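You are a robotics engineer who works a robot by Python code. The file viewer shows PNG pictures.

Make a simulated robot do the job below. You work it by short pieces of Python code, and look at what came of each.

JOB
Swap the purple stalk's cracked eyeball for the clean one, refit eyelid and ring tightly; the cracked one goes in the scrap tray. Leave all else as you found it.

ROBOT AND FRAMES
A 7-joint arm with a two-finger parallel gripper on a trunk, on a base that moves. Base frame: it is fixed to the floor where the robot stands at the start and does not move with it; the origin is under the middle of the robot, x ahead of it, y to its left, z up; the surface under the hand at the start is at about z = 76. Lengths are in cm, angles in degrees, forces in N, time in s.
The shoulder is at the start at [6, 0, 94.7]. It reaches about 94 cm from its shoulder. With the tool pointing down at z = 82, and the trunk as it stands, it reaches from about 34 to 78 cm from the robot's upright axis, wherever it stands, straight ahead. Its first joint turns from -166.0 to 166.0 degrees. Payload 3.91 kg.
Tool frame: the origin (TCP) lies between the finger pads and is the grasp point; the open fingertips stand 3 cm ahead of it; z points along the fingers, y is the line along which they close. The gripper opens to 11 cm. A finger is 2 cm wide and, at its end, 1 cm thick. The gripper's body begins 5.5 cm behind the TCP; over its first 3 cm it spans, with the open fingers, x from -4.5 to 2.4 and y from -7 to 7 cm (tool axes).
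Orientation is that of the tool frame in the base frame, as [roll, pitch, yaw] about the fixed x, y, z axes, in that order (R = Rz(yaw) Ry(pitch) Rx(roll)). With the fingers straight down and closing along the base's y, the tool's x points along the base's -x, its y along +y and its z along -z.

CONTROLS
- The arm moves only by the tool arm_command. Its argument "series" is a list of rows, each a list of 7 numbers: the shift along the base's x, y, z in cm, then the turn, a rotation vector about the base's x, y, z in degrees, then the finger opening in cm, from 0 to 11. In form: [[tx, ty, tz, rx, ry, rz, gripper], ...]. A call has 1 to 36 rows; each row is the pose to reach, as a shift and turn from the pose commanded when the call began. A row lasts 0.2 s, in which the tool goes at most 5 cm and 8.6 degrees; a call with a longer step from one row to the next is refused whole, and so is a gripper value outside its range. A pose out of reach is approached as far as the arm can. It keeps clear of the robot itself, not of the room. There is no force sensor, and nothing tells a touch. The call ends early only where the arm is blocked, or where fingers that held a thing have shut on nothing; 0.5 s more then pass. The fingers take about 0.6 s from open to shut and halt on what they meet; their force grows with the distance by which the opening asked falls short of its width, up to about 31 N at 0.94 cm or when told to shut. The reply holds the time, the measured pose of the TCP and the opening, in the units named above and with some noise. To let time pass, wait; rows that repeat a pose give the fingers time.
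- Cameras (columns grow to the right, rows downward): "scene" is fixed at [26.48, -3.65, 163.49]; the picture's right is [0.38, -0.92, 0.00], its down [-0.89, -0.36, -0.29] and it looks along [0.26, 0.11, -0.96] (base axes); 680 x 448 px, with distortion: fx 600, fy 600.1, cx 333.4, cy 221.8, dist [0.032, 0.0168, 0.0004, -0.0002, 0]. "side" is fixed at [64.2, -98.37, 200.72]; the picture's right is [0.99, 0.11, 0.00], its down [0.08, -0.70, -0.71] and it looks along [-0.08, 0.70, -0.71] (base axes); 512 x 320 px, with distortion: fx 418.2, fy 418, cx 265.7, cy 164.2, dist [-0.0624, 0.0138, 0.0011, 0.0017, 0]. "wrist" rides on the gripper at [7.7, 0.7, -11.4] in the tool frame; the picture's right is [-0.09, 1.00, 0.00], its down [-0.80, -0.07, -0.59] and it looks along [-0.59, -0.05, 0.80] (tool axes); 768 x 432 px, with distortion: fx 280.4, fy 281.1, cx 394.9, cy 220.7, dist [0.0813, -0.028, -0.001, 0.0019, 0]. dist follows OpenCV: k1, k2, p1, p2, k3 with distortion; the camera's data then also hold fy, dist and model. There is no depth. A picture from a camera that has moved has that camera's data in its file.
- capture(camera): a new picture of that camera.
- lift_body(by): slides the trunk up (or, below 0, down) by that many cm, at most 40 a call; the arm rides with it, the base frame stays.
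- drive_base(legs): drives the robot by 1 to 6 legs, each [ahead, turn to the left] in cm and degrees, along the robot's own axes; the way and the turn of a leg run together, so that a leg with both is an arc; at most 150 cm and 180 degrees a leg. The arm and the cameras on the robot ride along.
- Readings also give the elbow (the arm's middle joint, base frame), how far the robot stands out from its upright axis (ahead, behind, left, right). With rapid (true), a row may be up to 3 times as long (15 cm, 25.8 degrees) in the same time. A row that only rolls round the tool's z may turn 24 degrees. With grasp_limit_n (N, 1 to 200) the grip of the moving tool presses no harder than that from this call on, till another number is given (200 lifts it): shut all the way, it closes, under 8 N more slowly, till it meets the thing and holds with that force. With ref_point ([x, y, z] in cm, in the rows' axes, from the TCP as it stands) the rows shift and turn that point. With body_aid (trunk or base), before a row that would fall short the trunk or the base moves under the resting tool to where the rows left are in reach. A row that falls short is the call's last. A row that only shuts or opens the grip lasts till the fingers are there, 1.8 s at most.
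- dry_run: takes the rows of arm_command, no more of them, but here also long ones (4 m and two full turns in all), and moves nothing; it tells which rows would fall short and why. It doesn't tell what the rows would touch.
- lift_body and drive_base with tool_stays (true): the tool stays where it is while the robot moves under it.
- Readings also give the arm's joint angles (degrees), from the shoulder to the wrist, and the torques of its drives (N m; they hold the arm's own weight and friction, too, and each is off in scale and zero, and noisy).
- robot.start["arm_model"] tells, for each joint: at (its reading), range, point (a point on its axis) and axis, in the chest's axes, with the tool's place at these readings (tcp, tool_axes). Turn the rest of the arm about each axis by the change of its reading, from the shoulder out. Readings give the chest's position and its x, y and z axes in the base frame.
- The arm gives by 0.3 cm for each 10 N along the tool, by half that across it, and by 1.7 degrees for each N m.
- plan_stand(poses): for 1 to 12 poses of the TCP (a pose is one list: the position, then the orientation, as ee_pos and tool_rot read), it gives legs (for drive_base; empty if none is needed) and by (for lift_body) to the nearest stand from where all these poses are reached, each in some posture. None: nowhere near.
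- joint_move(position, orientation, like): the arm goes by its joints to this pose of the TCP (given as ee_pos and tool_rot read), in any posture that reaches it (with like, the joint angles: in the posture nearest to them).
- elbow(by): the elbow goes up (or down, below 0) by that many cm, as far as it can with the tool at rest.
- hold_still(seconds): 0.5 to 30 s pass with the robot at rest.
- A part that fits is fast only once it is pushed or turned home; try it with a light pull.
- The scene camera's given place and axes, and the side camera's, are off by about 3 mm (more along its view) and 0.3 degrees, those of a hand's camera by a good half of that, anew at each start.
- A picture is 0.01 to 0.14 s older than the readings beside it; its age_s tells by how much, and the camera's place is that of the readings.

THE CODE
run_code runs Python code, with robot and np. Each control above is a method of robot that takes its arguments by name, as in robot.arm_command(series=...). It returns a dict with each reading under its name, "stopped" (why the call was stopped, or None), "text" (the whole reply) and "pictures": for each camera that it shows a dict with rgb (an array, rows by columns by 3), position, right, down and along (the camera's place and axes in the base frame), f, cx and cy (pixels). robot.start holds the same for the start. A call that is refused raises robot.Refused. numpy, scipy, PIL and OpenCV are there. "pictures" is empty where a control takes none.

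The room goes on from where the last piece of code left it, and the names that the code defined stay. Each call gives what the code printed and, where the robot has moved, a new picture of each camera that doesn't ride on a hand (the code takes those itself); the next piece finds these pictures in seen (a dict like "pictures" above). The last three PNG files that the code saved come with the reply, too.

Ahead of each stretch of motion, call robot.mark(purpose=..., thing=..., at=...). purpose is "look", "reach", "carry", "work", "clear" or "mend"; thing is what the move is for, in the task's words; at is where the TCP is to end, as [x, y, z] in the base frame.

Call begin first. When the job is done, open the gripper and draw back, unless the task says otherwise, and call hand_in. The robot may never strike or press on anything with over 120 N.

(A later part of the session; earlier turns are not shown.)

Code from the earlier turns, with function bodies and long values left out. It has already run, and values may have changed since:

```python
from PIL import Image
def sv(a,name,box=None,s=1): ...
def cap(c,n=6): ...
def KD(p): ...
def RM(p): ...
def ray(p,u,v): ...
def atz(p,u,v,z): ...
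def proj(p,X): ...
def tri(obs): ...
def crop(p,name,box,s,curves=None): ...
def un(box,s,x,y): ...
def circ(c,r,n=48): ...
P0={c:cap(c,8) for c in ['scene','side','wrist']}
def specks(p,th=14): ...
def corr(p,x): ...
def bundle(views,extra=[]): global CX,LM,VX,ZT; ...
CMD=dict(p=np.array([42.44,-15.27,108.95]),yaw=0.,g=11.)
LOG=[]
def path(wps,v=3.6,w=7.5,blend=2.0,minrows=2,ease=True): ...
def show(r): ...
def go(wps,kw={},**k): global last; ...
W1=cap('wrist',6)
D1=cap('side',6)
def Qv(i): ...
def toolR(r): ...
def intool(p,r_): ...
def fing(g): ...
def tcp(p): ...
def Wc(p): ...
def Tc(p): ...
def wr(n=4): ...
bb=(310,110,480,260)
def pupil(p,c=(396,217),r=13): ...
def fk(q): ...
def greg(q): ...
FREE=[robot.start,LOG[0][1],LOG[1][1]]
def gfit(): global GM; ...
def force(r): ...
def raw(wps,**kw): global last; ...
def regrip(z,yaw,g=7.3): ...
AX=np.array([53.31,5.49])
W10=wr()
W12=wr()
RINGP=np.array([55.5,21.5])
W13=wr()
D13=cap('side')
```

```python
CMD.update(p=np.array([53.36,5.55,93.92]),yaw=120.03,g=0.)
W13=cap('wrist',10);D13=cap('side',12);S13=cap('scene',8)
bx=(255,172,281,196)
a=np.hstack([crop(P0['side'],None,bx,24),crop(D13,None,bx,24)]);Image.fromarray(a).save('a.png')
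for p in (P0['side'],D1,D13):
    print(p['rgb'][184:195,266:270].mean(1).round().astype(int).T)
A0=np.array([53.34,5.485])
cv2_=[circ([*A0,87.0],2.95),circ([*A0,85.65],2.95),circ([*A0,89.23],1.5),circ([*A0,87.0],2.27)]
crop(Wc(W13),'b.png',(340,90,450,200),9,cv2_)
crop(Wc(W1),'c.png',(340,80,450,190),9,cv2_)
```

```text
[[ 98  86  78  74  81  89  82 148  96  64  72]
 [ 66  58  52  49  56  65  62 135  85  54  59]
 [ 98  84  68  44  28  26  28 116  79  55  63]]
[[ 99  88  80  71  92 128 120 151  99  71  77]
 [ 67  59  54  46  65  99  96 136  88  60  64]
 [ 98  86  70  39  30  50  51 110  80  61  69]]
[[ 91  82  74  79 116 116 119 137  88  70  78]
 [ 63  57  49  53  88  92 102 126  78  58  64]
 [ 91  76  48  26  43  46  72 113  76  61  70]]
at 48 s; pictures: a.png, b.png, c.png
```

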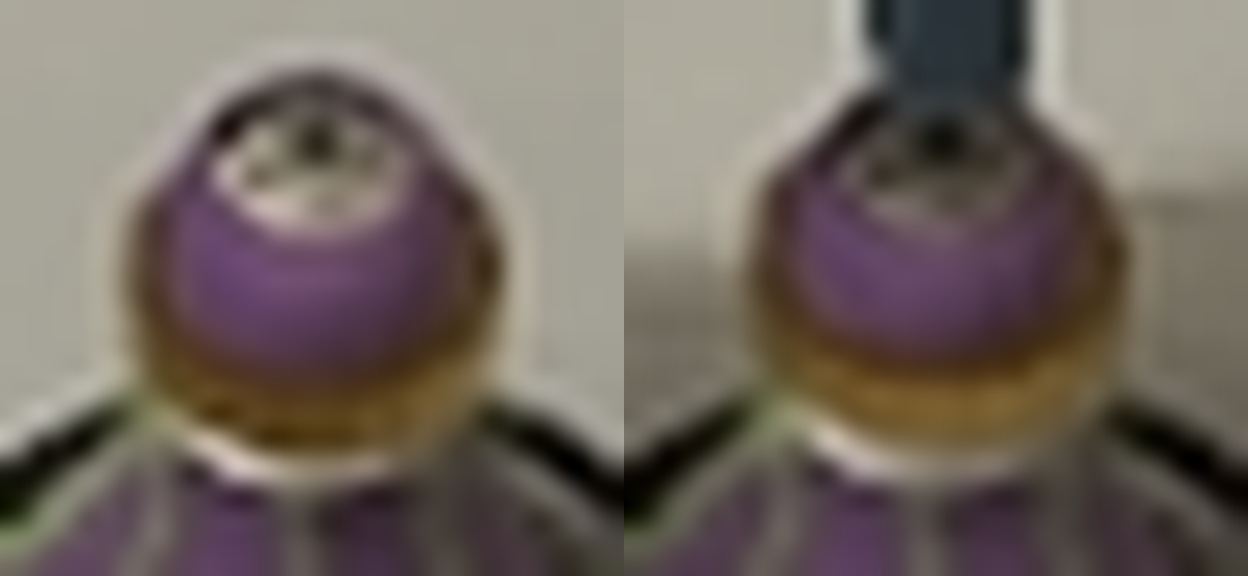

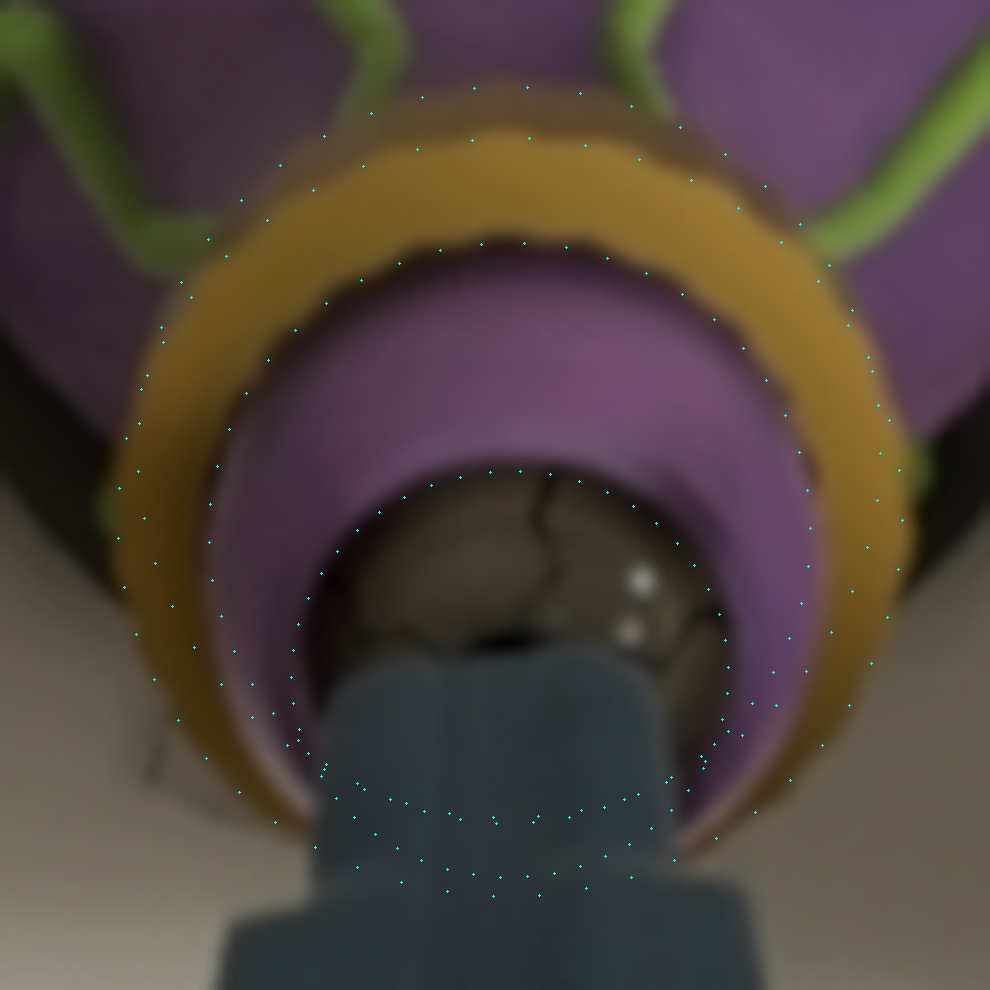

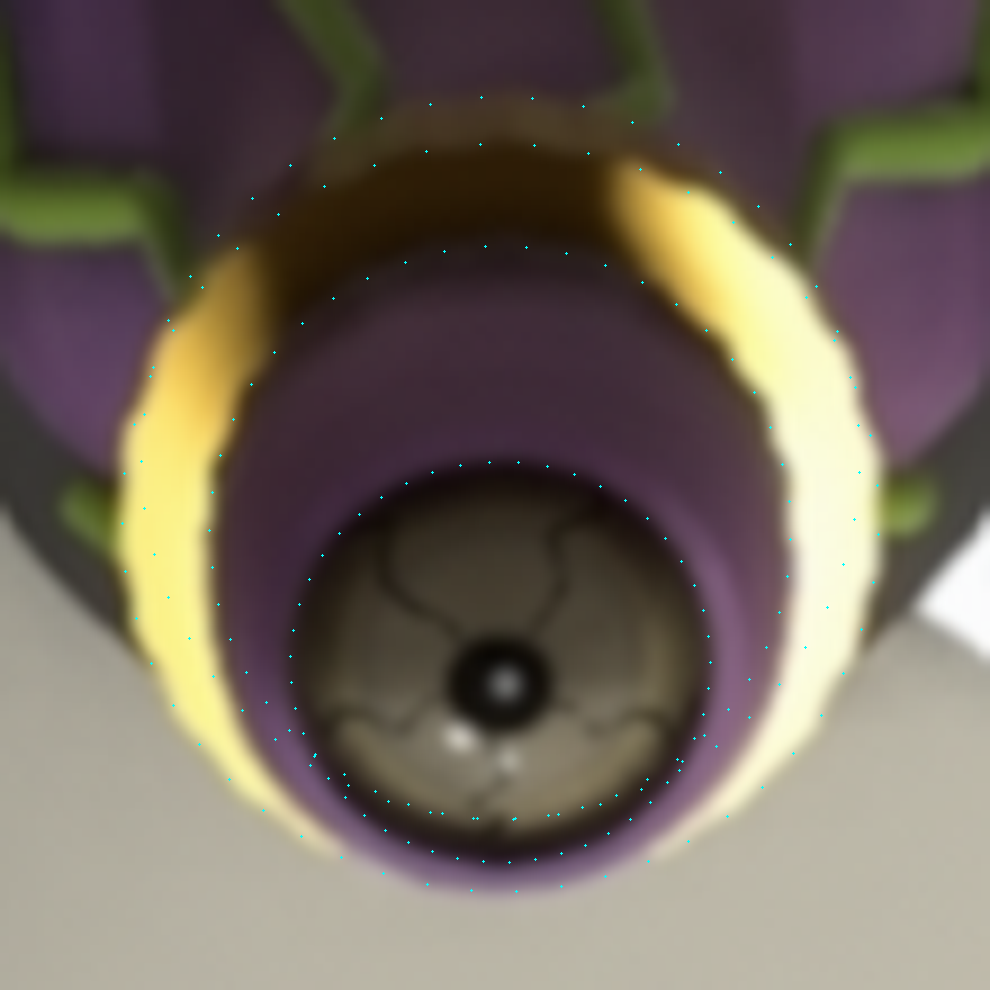

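```python
robot.mark(purpose='mend',thing='ring',at=[53.31,5.49,88.9])
go([(53.33,5.48,93.2,112,7.3),(53.33,5.46,88.9,90,7.3)],v=1.5,w=4.5,blend=0.3)
W14=wr();print(pupil(W14,(396,213)),force(last))
crop(Wc(W14),'a.png',bb,6)
```

```text
stopped None t 50.2 pos [53.34, 5.45, 89.06] rot [180.0, 0.0, -90.1] gap 7.34
  q [26.7, 28.0, 42.8, 106.4, -23.0, 54.6, -63.6] tau [-0.83, -15.87, 4.29, -6.48, -0.11, 0.03, 0.05] cmd {'p': array([53.33,  5.46, 88.9 ]), 'yaw': 90.0, 'g': 7.3}
tcp(cam) [53.324  5.487 88.947] [179.955  -0.017 -89.951] minus cmd [-0.006  0.027  0.047]
(array([396.144, 211.953]), (12.987287521362305, 16.033105850219727)) [ 0.649  1.411 -2.497 -0.368  0.054 -0.074]
at 50 s; pictures: scene, side, a.png
```

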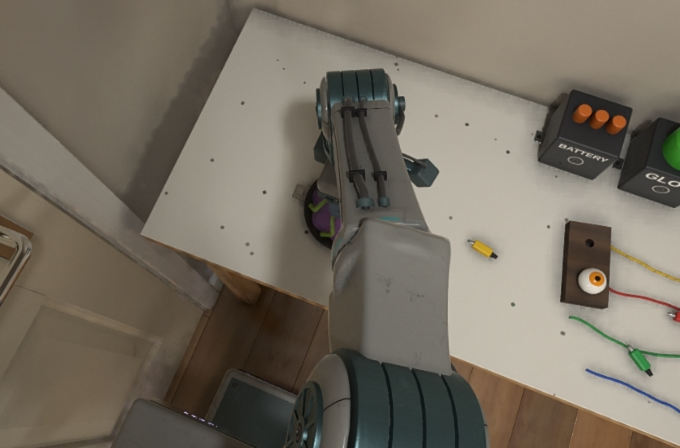

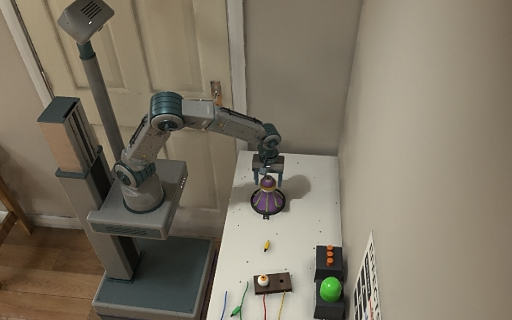

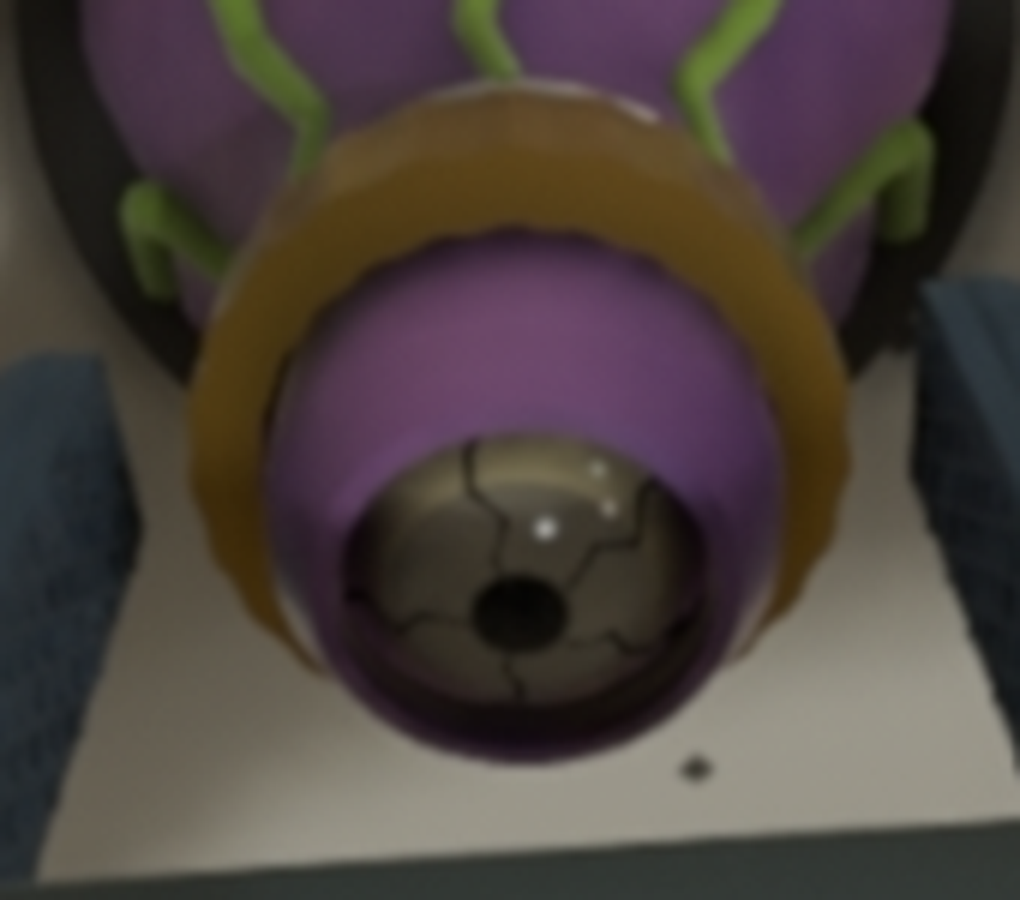

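```python
raw([(53.35,5.46,88.88,90,7.3),(53.35,5.46,88.88,90,0),(53.35,5.46,89.05,90,0),(53.35,5.46,89.25,90,0)])
W15=wr();print(pupil(W15,(396,211)),force(last))
crop(Wc(W15),'a.png',bb,6)
```

```text
stopped None t 51.4 pos [53.3, 5.46, 89.03] rot [179.9, 0.0, -90.0] gap 5.78
  q [26.7, 28.0, 42.8, 106.4, -23.0, 54.7, -63.6] tau [0.43, -19.8, 4.74, -10.47, -0.22, -0.34, -0.09] cmd {'p': array([53.35,  5.46, 89.25]), 'yaw': 90.0, 'g': 0.0}
tcp(cam) [53.432  5.566 89.042] [179.898   0.027 -89.946] minus cmd [ 0.082  0.106 -0.208]
(array([395.54, 212.12]), (13.2173490524292, 16.04958724975586)) [ 3.097 -0.694  7.845  0.105  0.204  0.052]
at 51 s; pictures: scene, side, a.png
```

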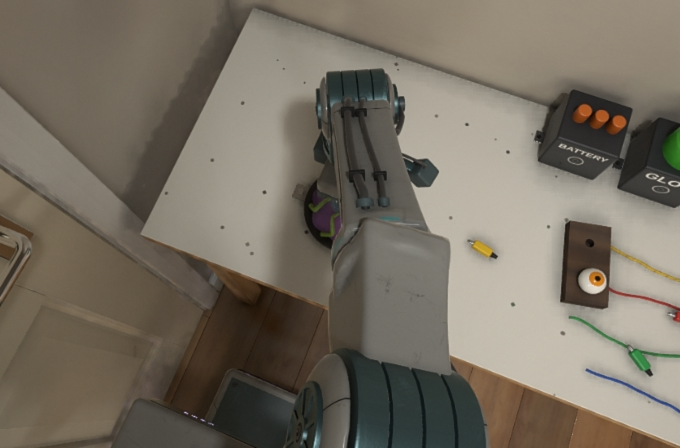

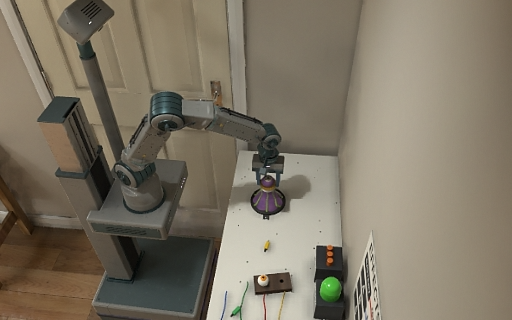

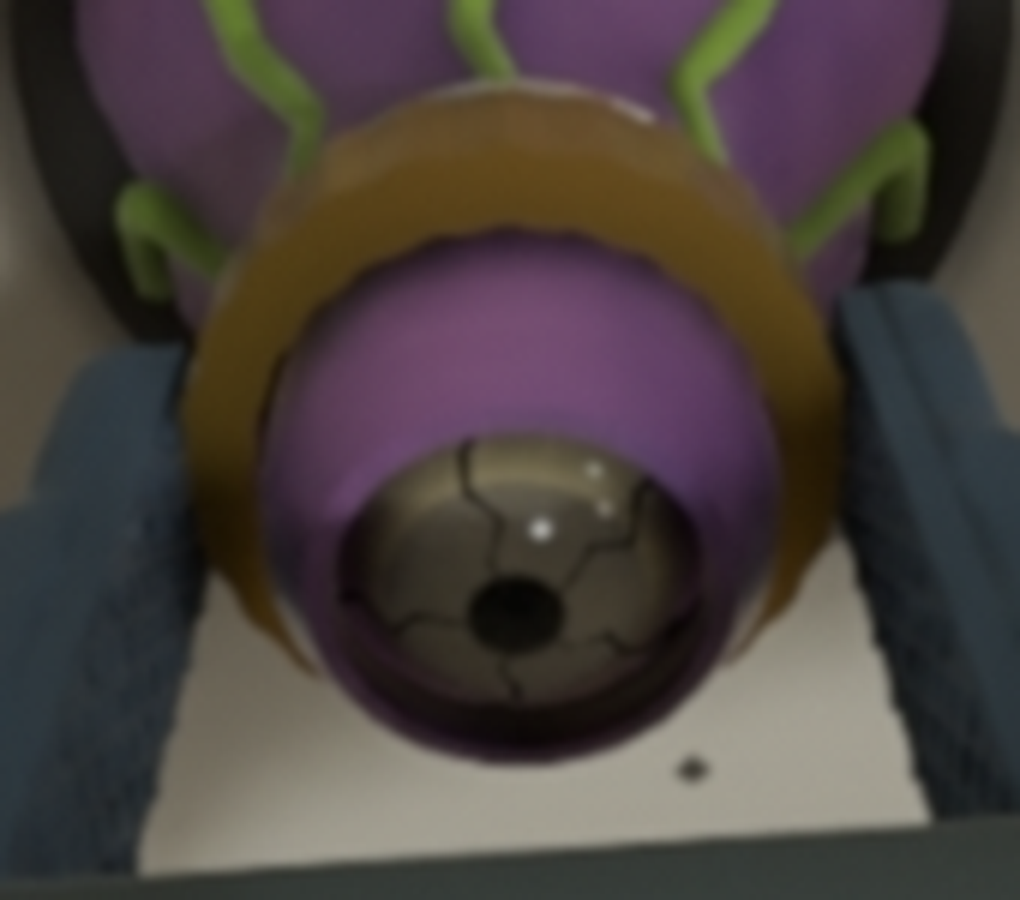

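```python
go([(53.32,5.46,89.4,120,0)],w=7.5)
W16=wr();print(pupil(W16,(396,209)),force(last))
crop(Wc(W16),'a.png',bb,6)
```

```text
stopped None t 53.0 pos [53.31, 5.39, 89.46] rot [-179.9, -0.1, -59.9] gap 5.78
  q [31.5, 29.7, 49.7, 106.3, -27.1, 56.5, -90.1] tau [-0.69, -15.86, 4.69, -7.25, 0.03, 0.15, 0.01] cmd {'p': array([53.32,  5.46, 89.4 ]), 'yaw': 120.0, 'g': 0.0}
tcp(cam) [53.348  5.462 89.527] [-179.928   -0.03   -59.96 ] minus cmd [0.028 0.002 0.127]
(array([394.492, 208.246]), (12.778800010681152, 15.581696510314941)) [ 1.263  0.9   -0.623 -0.189  0.309 -0.043]
at 53 s; pictures: scene, side, a.png
```

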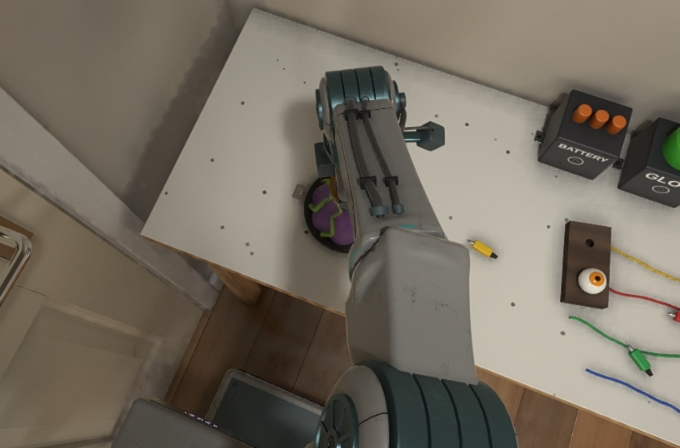

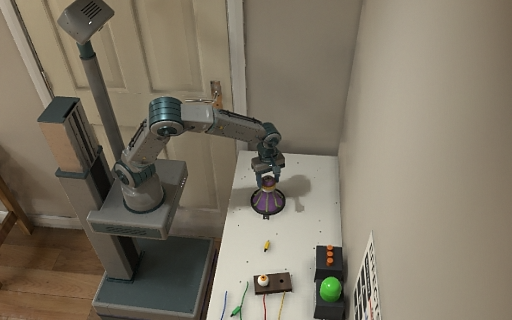

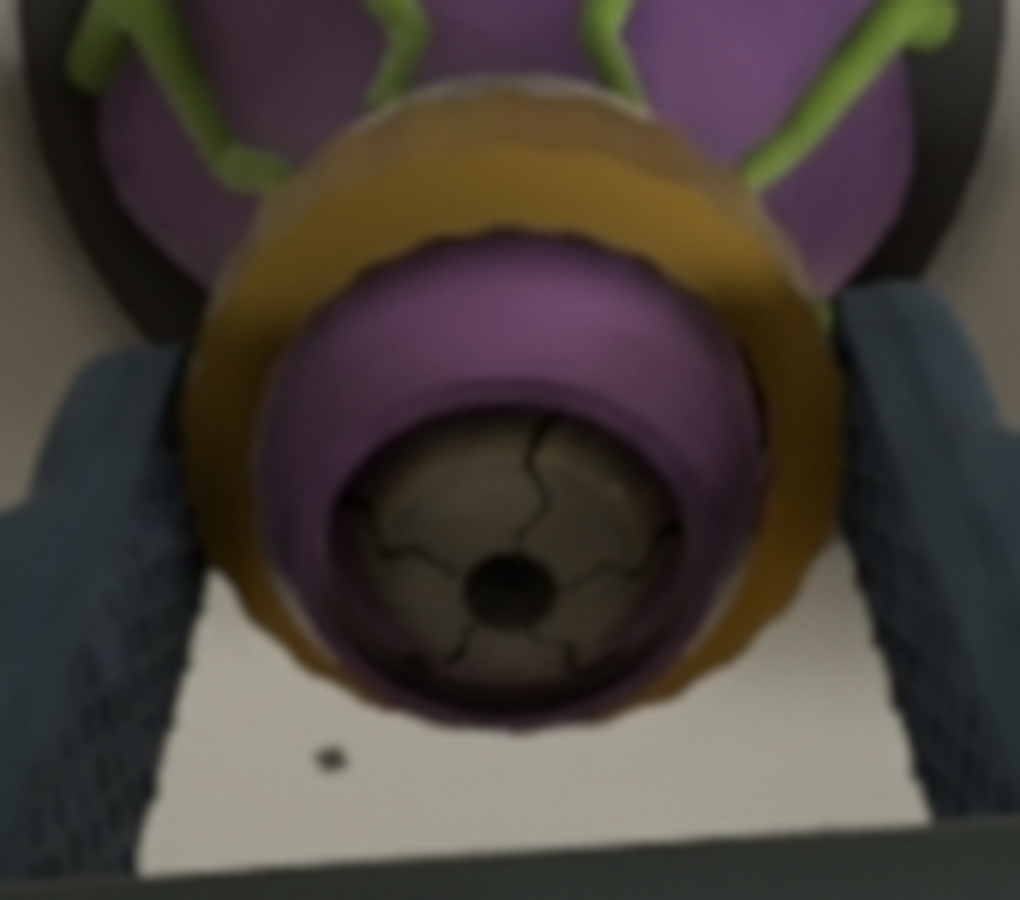

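```python
raw([(53.32,5.50,89.5,123,0),(53.32,5.54,89.65,126,0),(53.32,5.54,89.8,129,0),(53.32,5.54,89.95,132,0)])
W17=wr();print(pupil(W17,(396,201)),force(last))
crop(Wc(W17),'a.png',bb,6)
```

```text
stopped None t 54.0 pos [53.24, 5.58, 89.99] rot [179.9, 0.0, -48.2] gap 5.78
  q [33.3, 30.5, 52.7, 105.8, -28.5, 57.9, -100.6] tau [-0.21, -15.55, 5.46, -7.36, -0.03, 0.15, -0.05] cmd {'p': array([53.32,  5.54, 89.95]), 'yaw': 132.0, 'g': 0.0}
tcp(cam) [53.345  5.644 89.999] [179.947  -0.079 -48.179] minus cmd [0.025 0.104 0.049]
(array([396.325, 200.232]), (12.786483764648438, 15.382949829101562)) [ 1.293  0.559 -0.197 -0.1    0.311  0.021]
at 54 s; pictures: scene, side, a.png
```

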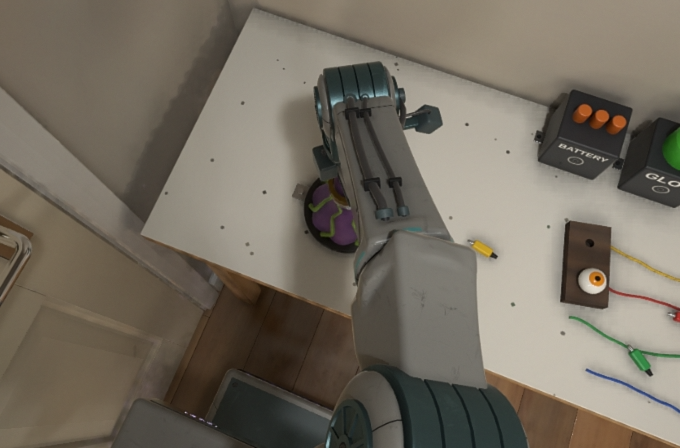

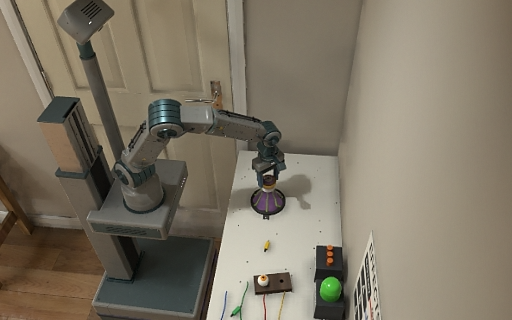

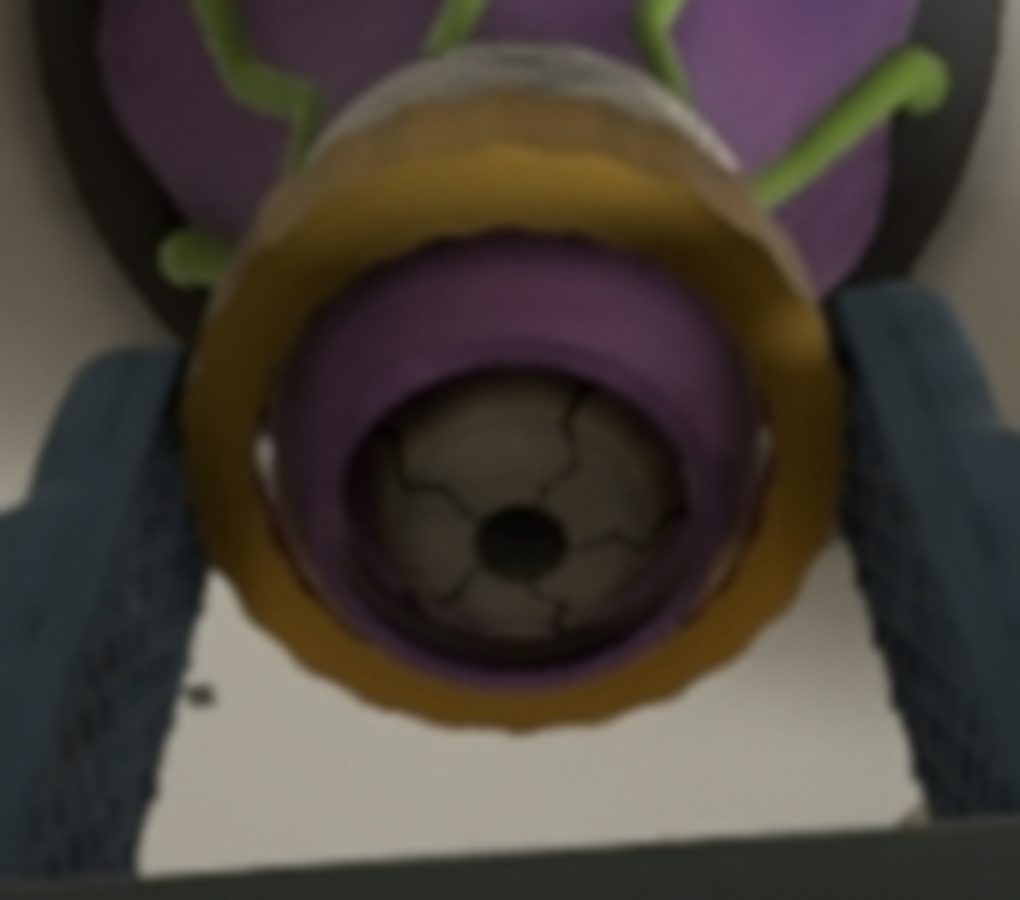

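```python
robot.mark(purpose='carry',thing='ring',at=[*RINGP,79.1])
raw([(53.32,5.52,z,132,0) for z in (90.2,90.5,90.85,91.25,91.75,92.4,93.2,94.0)])
W18=wr();print(force(last))
crop(Wc(W18),'a.png',(310,90,480,240),6)
D18=cap('side');crop(D18,'b.png',(243,158,293,213),18)
```

```text
stopped None t 56.1 pos [53.18, 5.5, 93.97] rot [180.0, 0.0, -48.3] gap 5.78
  q [36.0, 27.9, 56.1, 102.8, -25.8, 63.1, -102.7] tau [-0.91, -14.76, 4.8, -7.31, -0.06, 0.1, 0.02] cmd {'p': array([53.32,  5.52, 94.  ]), 'yaw': 132.0, 'g': 0.0}
tcp(cam) [53.28   5.487 94.088] [179.969  -0.013 -48.181] minus cmd [-0.04  -0.033  0.088]
[ 1.166  1.192 -1.318 -0.294  0.221 -0.049]
at 56 s; pictures: scene, side, a.png, b.png
```

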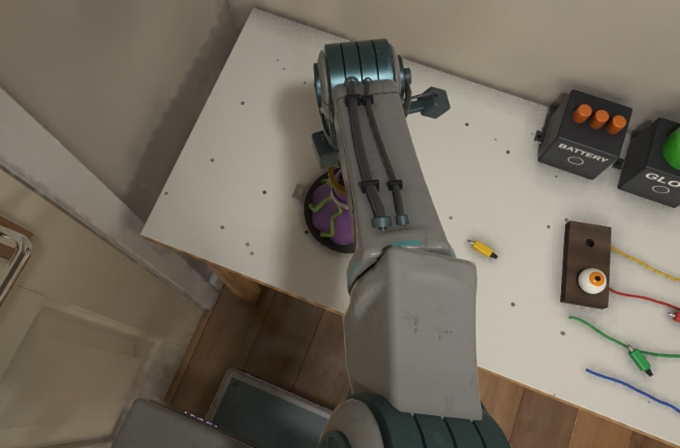

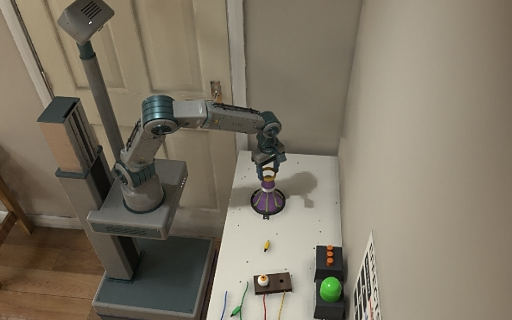

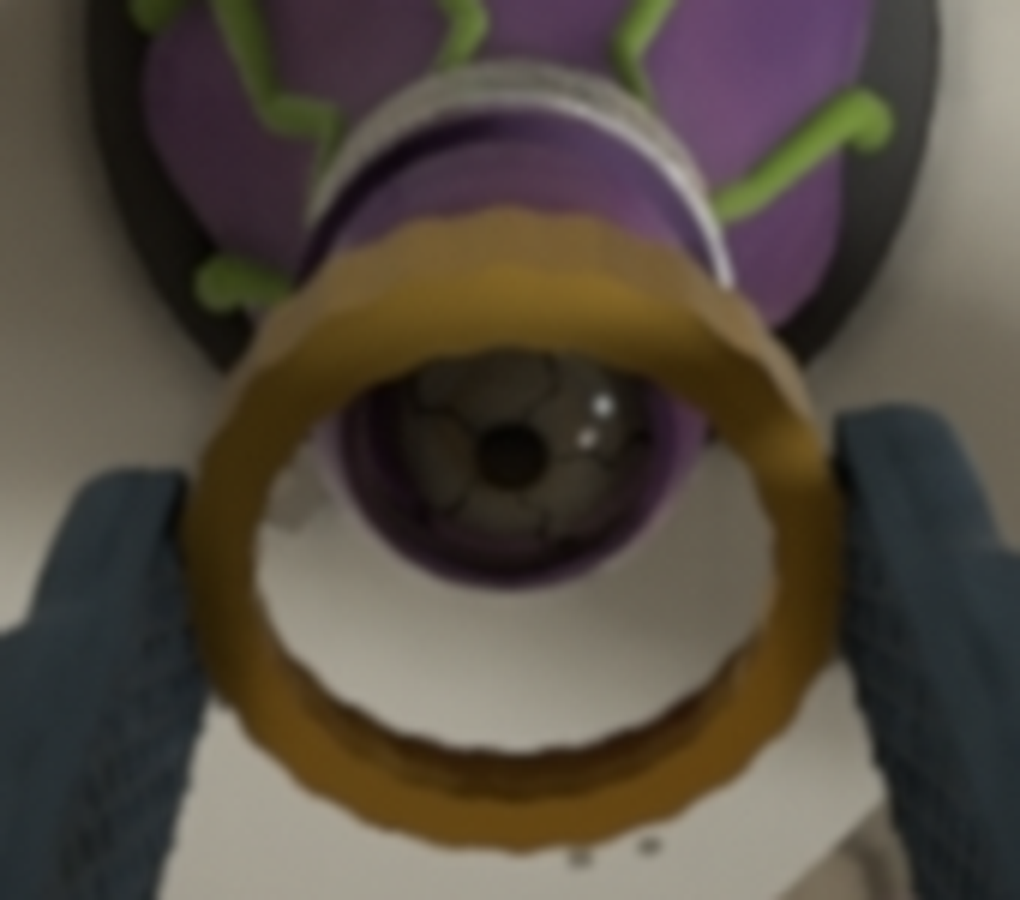

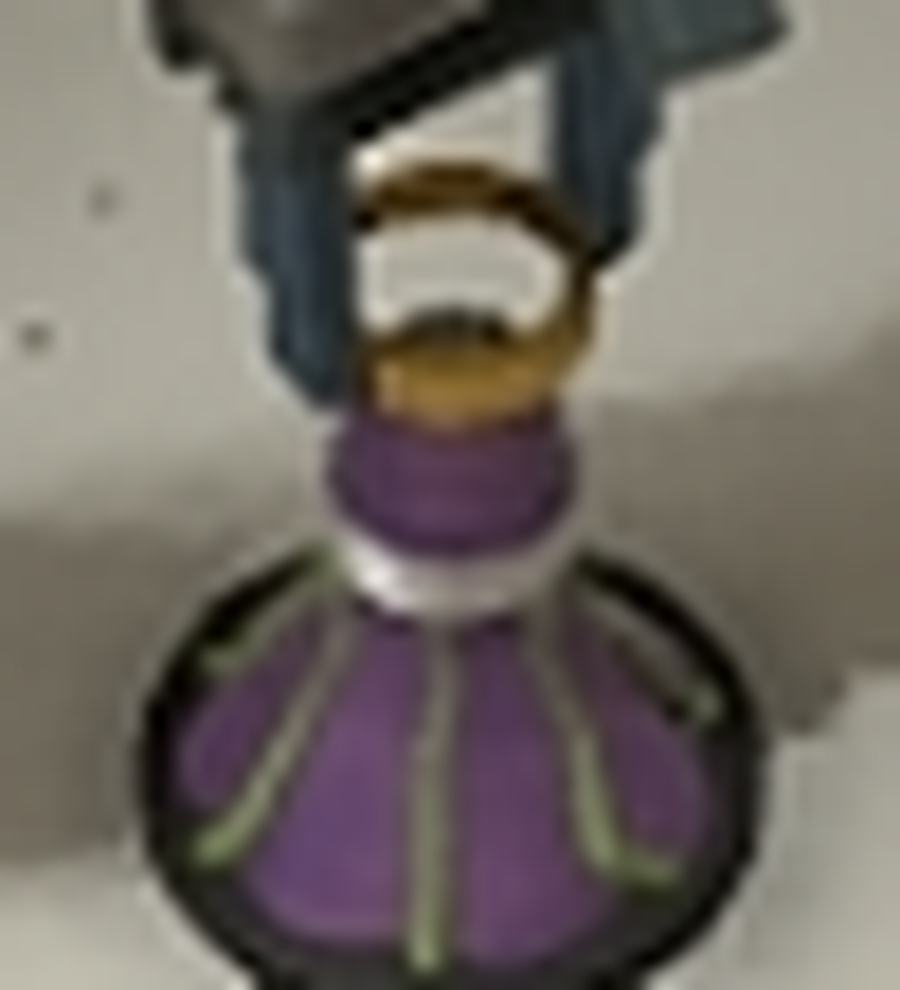

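```python
FREE+=[LOG[i][1] for i in range(len(LOG)) if LOG[i][0]['g']==7.3 or LOG[i][0]['p'][2]>93.9][1:]
gfit()
go([(54.6,15.5,94.2,132,0),(*RINGP,88,132,0),(*RINGP,80.6,132,0)],v=3.6)
raw([(*RINGP,z,132,0) for z in (79.9,79.4,79.1)])
W19=wr();print(force(last))
sv(W19['rgb'],'a.png',None,2)
tc=[circ([0.05,0,1.65],2.95),circ([0.05,0,3.0],2.95),circ([0.05,0,1.65],2.33)]
crop(Tc(W19),'b.png',bb,6,tc)
```

```text
[ 3.852 -0.83   2.647 -0.375 -0.323  0.239  0.76   0.11  -0.003  0.057 -0.017] res [0.363 0.37  0.206 0.178 0.059 0.038 0.035]
stopped None t 58.5 pos [55.43, 21.37, 80.71] rot [-179.9, 0.0, -48.3] gap 5.78
  q [7.6, 46.0, 45.4, 96.7, -39.1, 54.3, -78.8] tau [-0.19, -21.38, 6.56, -6.05, 0.05, 0.05, -0.05] cmd {'p': array([55.5, 21.5, 80.6]), 'yaw': 132.0, 'g': 0.0}
stopped None t 59.4 pos [55.46, 21.46, 79.25] rot [-180.0, 0.0, -48.3] gap 5.78
  q [6.9, 47.2, 44.3, 96.9, -40.0, 53.0, -78.2] tau [-0.85, -20.7, 6.06, -5.9, 0.0, 0.15, 0.0] cmd {'p': array([55.5, 21.5, 79.1]), 'yaw': 132.0, 'g': 0.0}
tcp(cam) [55.598 21.488 79.222] [179.983  -0.129 -48.272] minus cmd [ 0.098 -0.012  0.122]
[ 0.502  0.669 -0.634 -0.213  0.11  -0.018]
at 59 s; pictures: scene, side, a.png, b.png
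```

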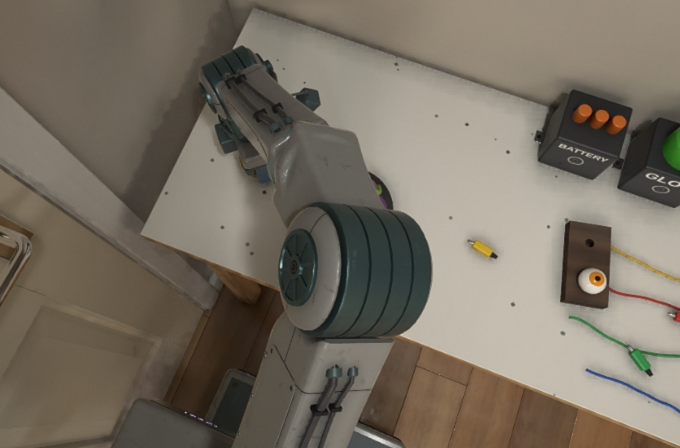

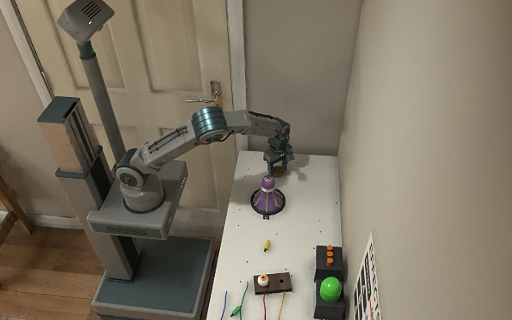

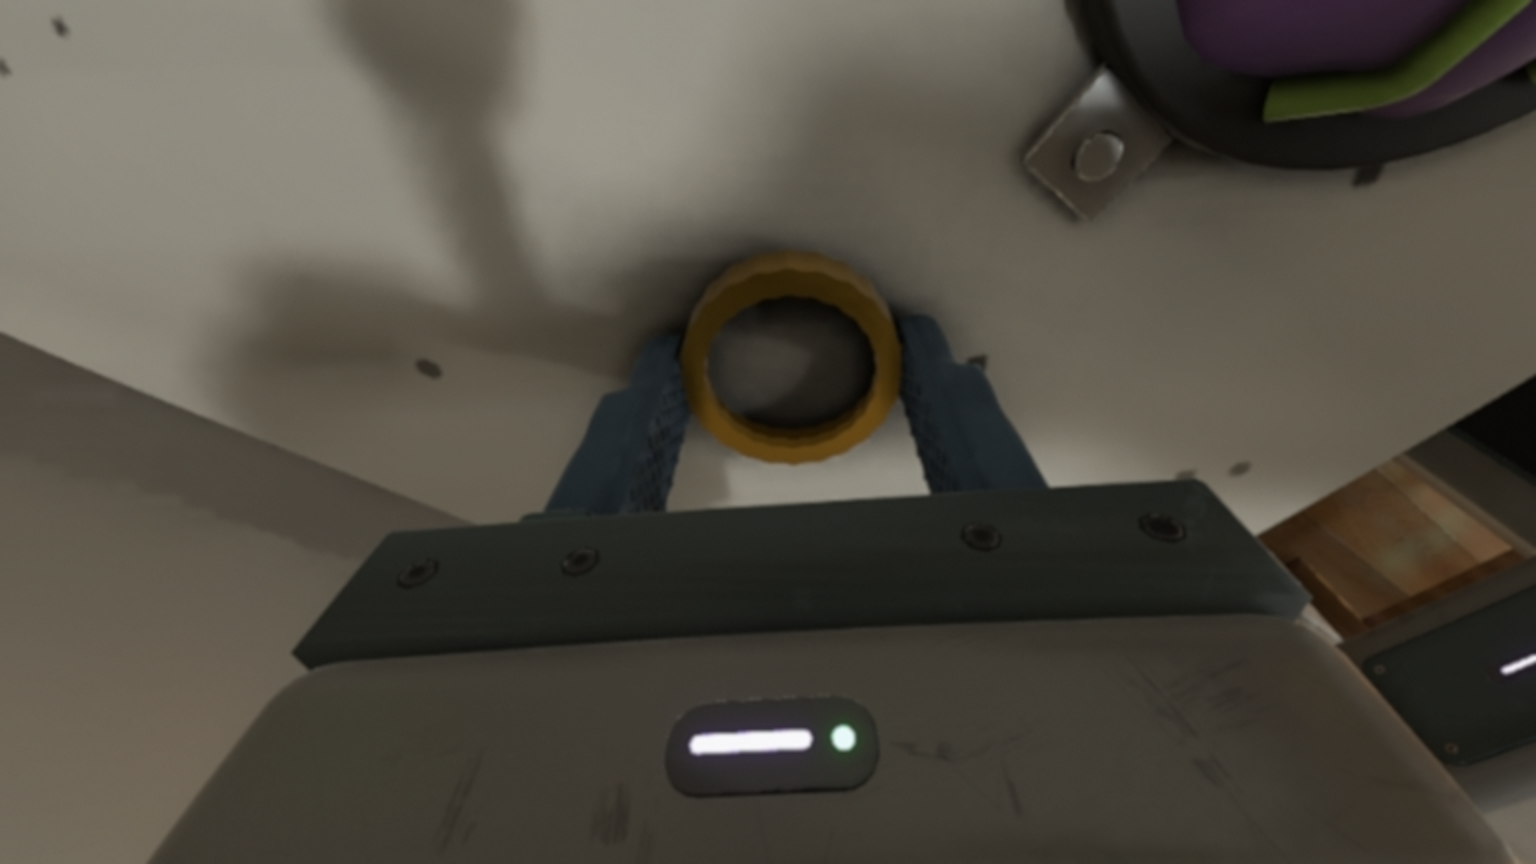

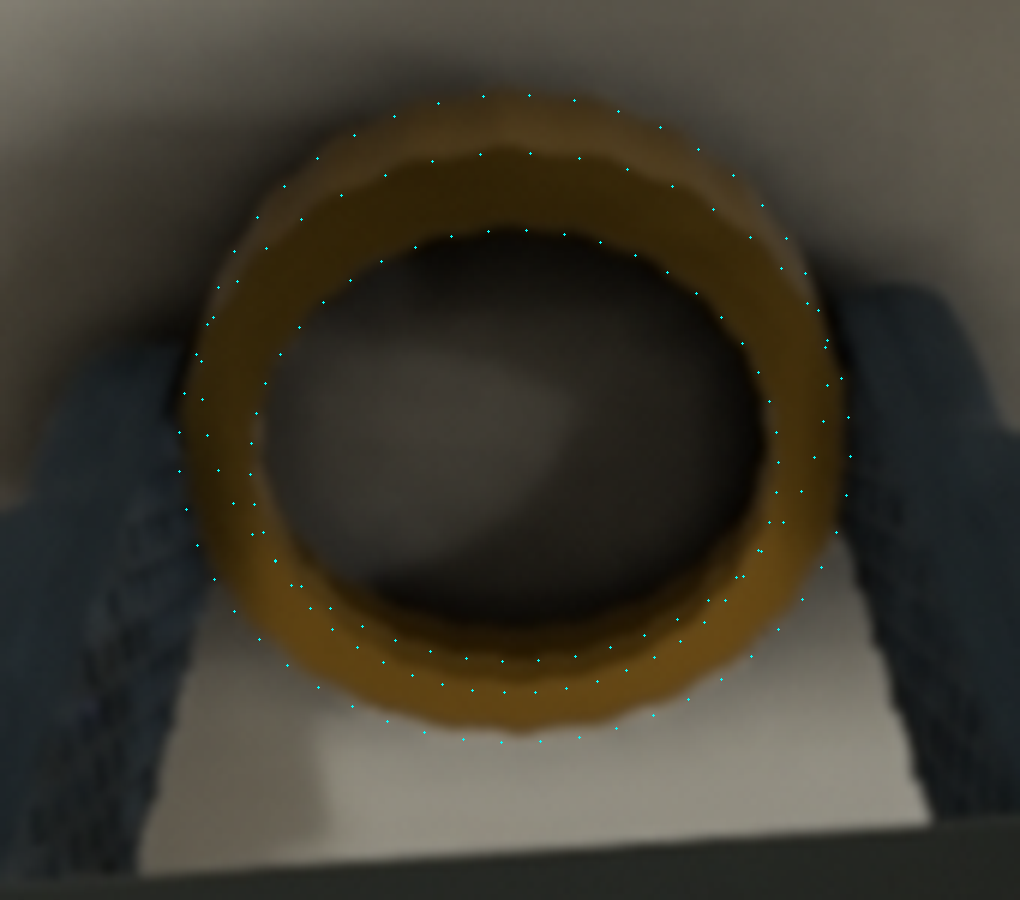

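```python
FREE+=[LOG[-1][1],LOG[-2][1]];gfit()
raw([(*RINGP,78.88,132,0)]);print(force(last))
robot.mark(purpose='clear',thing='ring',at=[*RINGP,78.9])
raw([(*RINGP,78.88,132,7.3)])
W20=wr();print(force(last))
crop(Tc(W20),'a.png',bb,6,tc)
robot.mark(purpose='reach',thing='eyelid',at=[53.35,5.5,89.75])
go([(*RINGP,86,132,7.3),(54.8,16,95,118,7.0),(53.35,5.52,95.2,92,6.5),(53.35,5.52,92.8,90,6.5)],v=3.6)
W21=wr();print(force(last))
crop(Wc(W21),'b.png',(330,90,460,210),8,[circ([*A0,89.23],1.5),circ([*A0,86.5],2.55),circ([*A0,86.2],2.7),circ([*A0,85.0],2.7)])
crop(Wc(W21),'c.png',(330,90,460,210),8)
```

```text
[ 3.707 -0.664  2.558 -0.158 -0.359  0.242  0.757  0.05   0.002  0.065 -0.018] res [0.362 0.398 0.22  0.18  0.055 0.043 0.033]
stopped None t 59.8 pos [55.45, 21.46, 79.25] rot [-180.0, -0.1, -48.3] gap 5.78
  q [6.8, 47.2, 44.3, 96.9, -40.1, 52.9, -78.2] tau [-0.19, -18.45, 5.22, -3.28, 0.27, 0.35, 0.01] cmd {'p': array([55.5 , 21.5 , 78.88]), 'yaw': 132.0, 'g': 0.0}
[-2.454 -1.083 -5.382  0.16  -0.113 -0.028]
stopped None t 60.3 pos [55.42, 21.46, 79.04] rot [-180.0, 0.0, -48.3] gap 7.25
  q [6.8, 47.3, 44.2, 97.1, -40.2, 52.6, -78.1] tau [-0.13, -19.58, 6.04, -5.01, 0.06, 0.19, 0.0] cmd {'p': array([55.5 , 21.5 , 78.88]), 'yaw': 132.0, 'g': 7.3}
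tcp(cam) [55.534 21.467 79.118] [179.971  -0.083 -48.31 ] minus cmd [ 0.034 -0.033  0.238]
[-0.289 -0.212 -2.57   0.018  0.06  -0.017]
stopped None t 63.2 pos [53.21, 5.44, 92.6] rot [-179.9, 0.1, -90.1] gap 6.37
  q [28.5, 25.1, 44.9, 103.9, -20.3, 59.3, -65.6] tau [-0.39, -15.67, 3.92, -7.58, -0.03, 0.13, -0.07] cmd {'p': array([53.35,  5.52, 92.8 ]), 'yaw': 90.0, 'g': 6.5}
tcp(cam) [53.411  5.532 92.722] [179.952   0.019 -90.155] minus cmd [ 0.061  0.012 -0.078]
[ 0.122 -0.199  0.604  0.007  0.066  0.051]
at 63 s; pictures: scene, side, a.png, b.png, c.png
```

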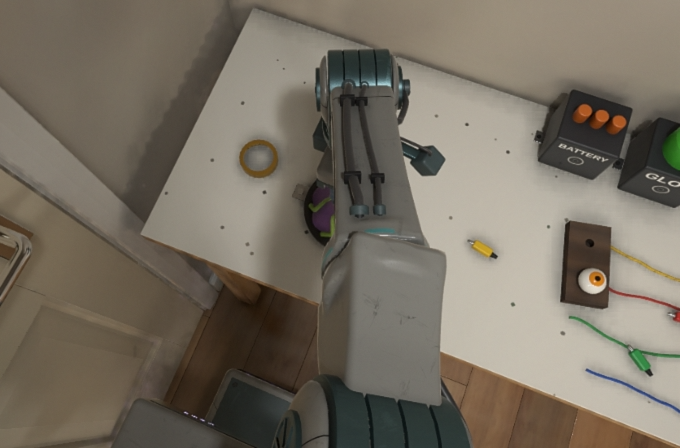

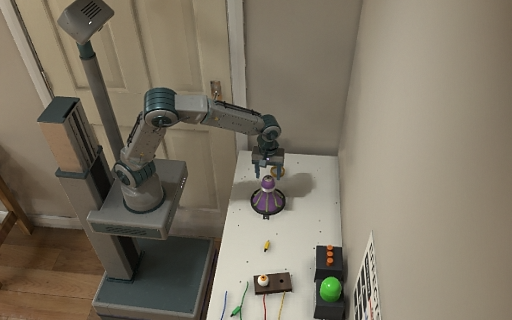

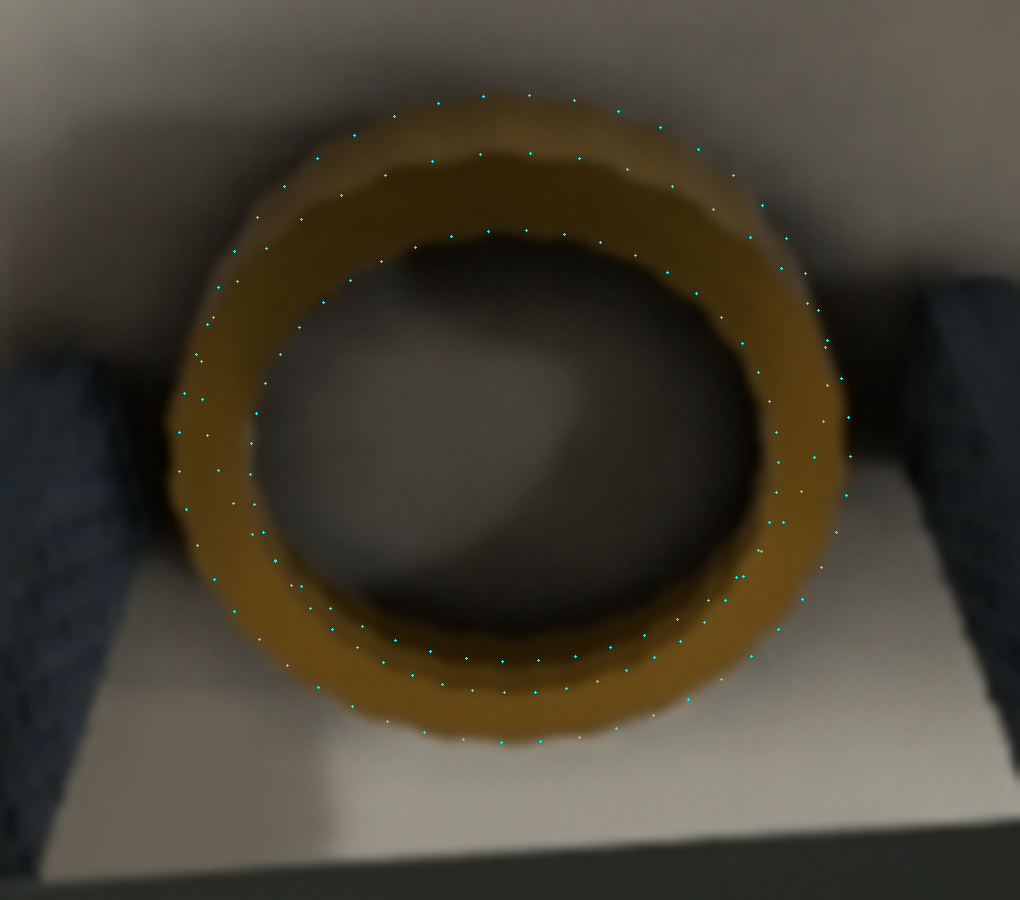

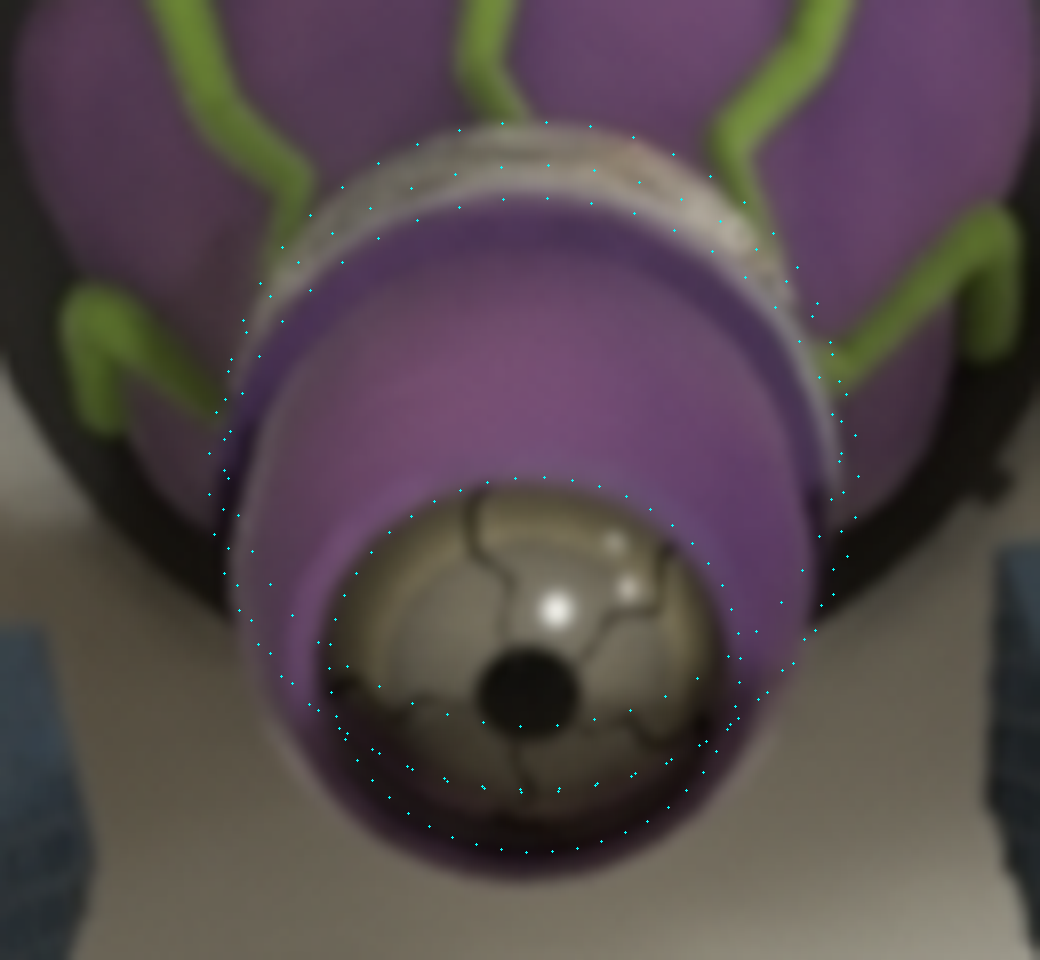

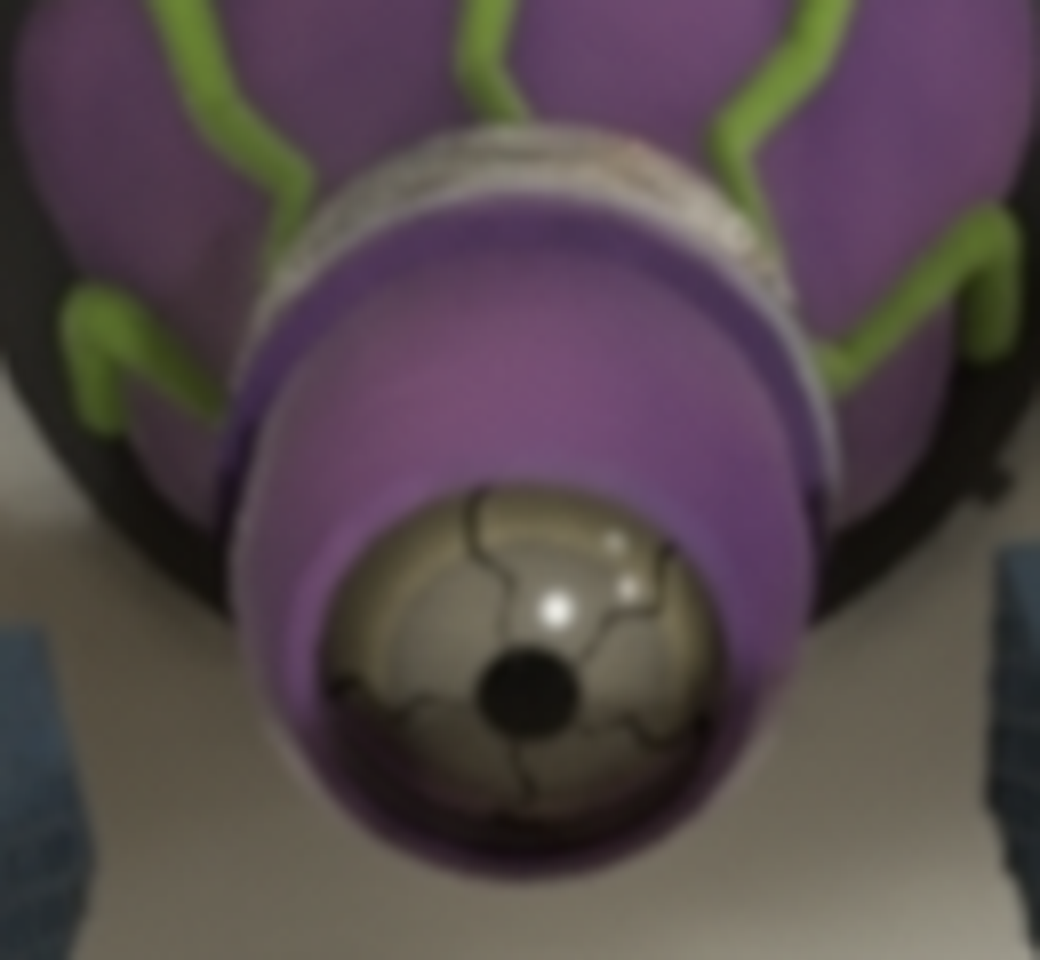

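```python
FREE+=[LOG[-1][1]]
go([(53.36,5.52,89.8,90,6.0)],v=1.4)
W22=wr();print(pupil(W22,(396,202)))
raw([(53.36,5.52,89.8,90,0)],grasp_limit_n=15)
W23=wr();print(pupil(W23,(396,202)),force(last))
LIDP=np.array([47.5,-8.5])
robot.mark(purpose='carry',thing='eyelid',at=[*LIDP,79.6])
raw([(53.36,5.52,z,90,0) for z in (90.0,90.25,90.55)])
W24=wr();print(force(last))
crop(Wc(W22),'a.png',bb,6);crop(Wc(W23),'b.png',bb,6);crop(Wc(W24),'c.png',bb,6)
```

```text
stopped None t 64.4 pos [53.42, 5.41, 89.75] rot [-179.9, 0.1, -90.1] gap 6.11
  q [27.2, 27.3, 43.4, 105.9, -22.4, 55.5, -64.0] tau [-0.82, -15.42, 3.97, -7.02, -0.1, 0.01, 0.01] cmd {'p': array([53.36,  5.52, 89.8 ]), 'yaw': 90.0, 'g': 6.0}
tcp(cam) [53.368  5.376 89.814] [-179.85     0.087  -90.061] minus cmd [ 0.008 -0.144  0.014]
(array([396.895, 203.194]), (13.87946605682373, 17.542428970336914))
stopped None t 65.8 pos [53.44, 5.44, 89.79] rot [-179.9, 0.1, -90.1] gap 4.44
  q [27.2, 27.3, 43.4, 105.9, -22.4, 55.6, -64.0] tau [-0.06, -16.57, 4.13, -7.42, 0.07, 0.17, -0.08] cmd {'p': array([53.36,  5.52, 89.8 ]), 'yaw': 90.0, 'g': 0.0}
tcp(cam) [53.396  5.394 89.862] [-179.86     0.077  -90.062] minus cmd [ 0.036 -0.126  0.062]
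(array([397.307, 202.33 ]), (13.839310646057129, 17.34912109375)) [-0.193 -0.632  1.593  0.162  0.077  0.057]
stopped None t 66.7 pos [53.25, 5.44, 90.55] rot [-179.9, 0.0, -90.1] gap 4.44
  q [27.4, 26.8, 43.7, 105.4, -21.9, 56.4, -64.4] tau [-0.12, -15.8, 4.33, -7.44, 0.08, 0.18, -0.04] cmd {'p': array([53.36,  5.52, 90.55]), 'yaw': 90.0, 'g': 0.0}
tcp(cam) [53.334  5.445 90.466] [-179.891    0.036  -90.167] minus cmd [-0.026 -0.075 -0.084]
[ 0.248 -0.179  0.668  0.094  0.167  0.021]
at 67 s; pictures: scene, side, a.png, b.png, c.png
```

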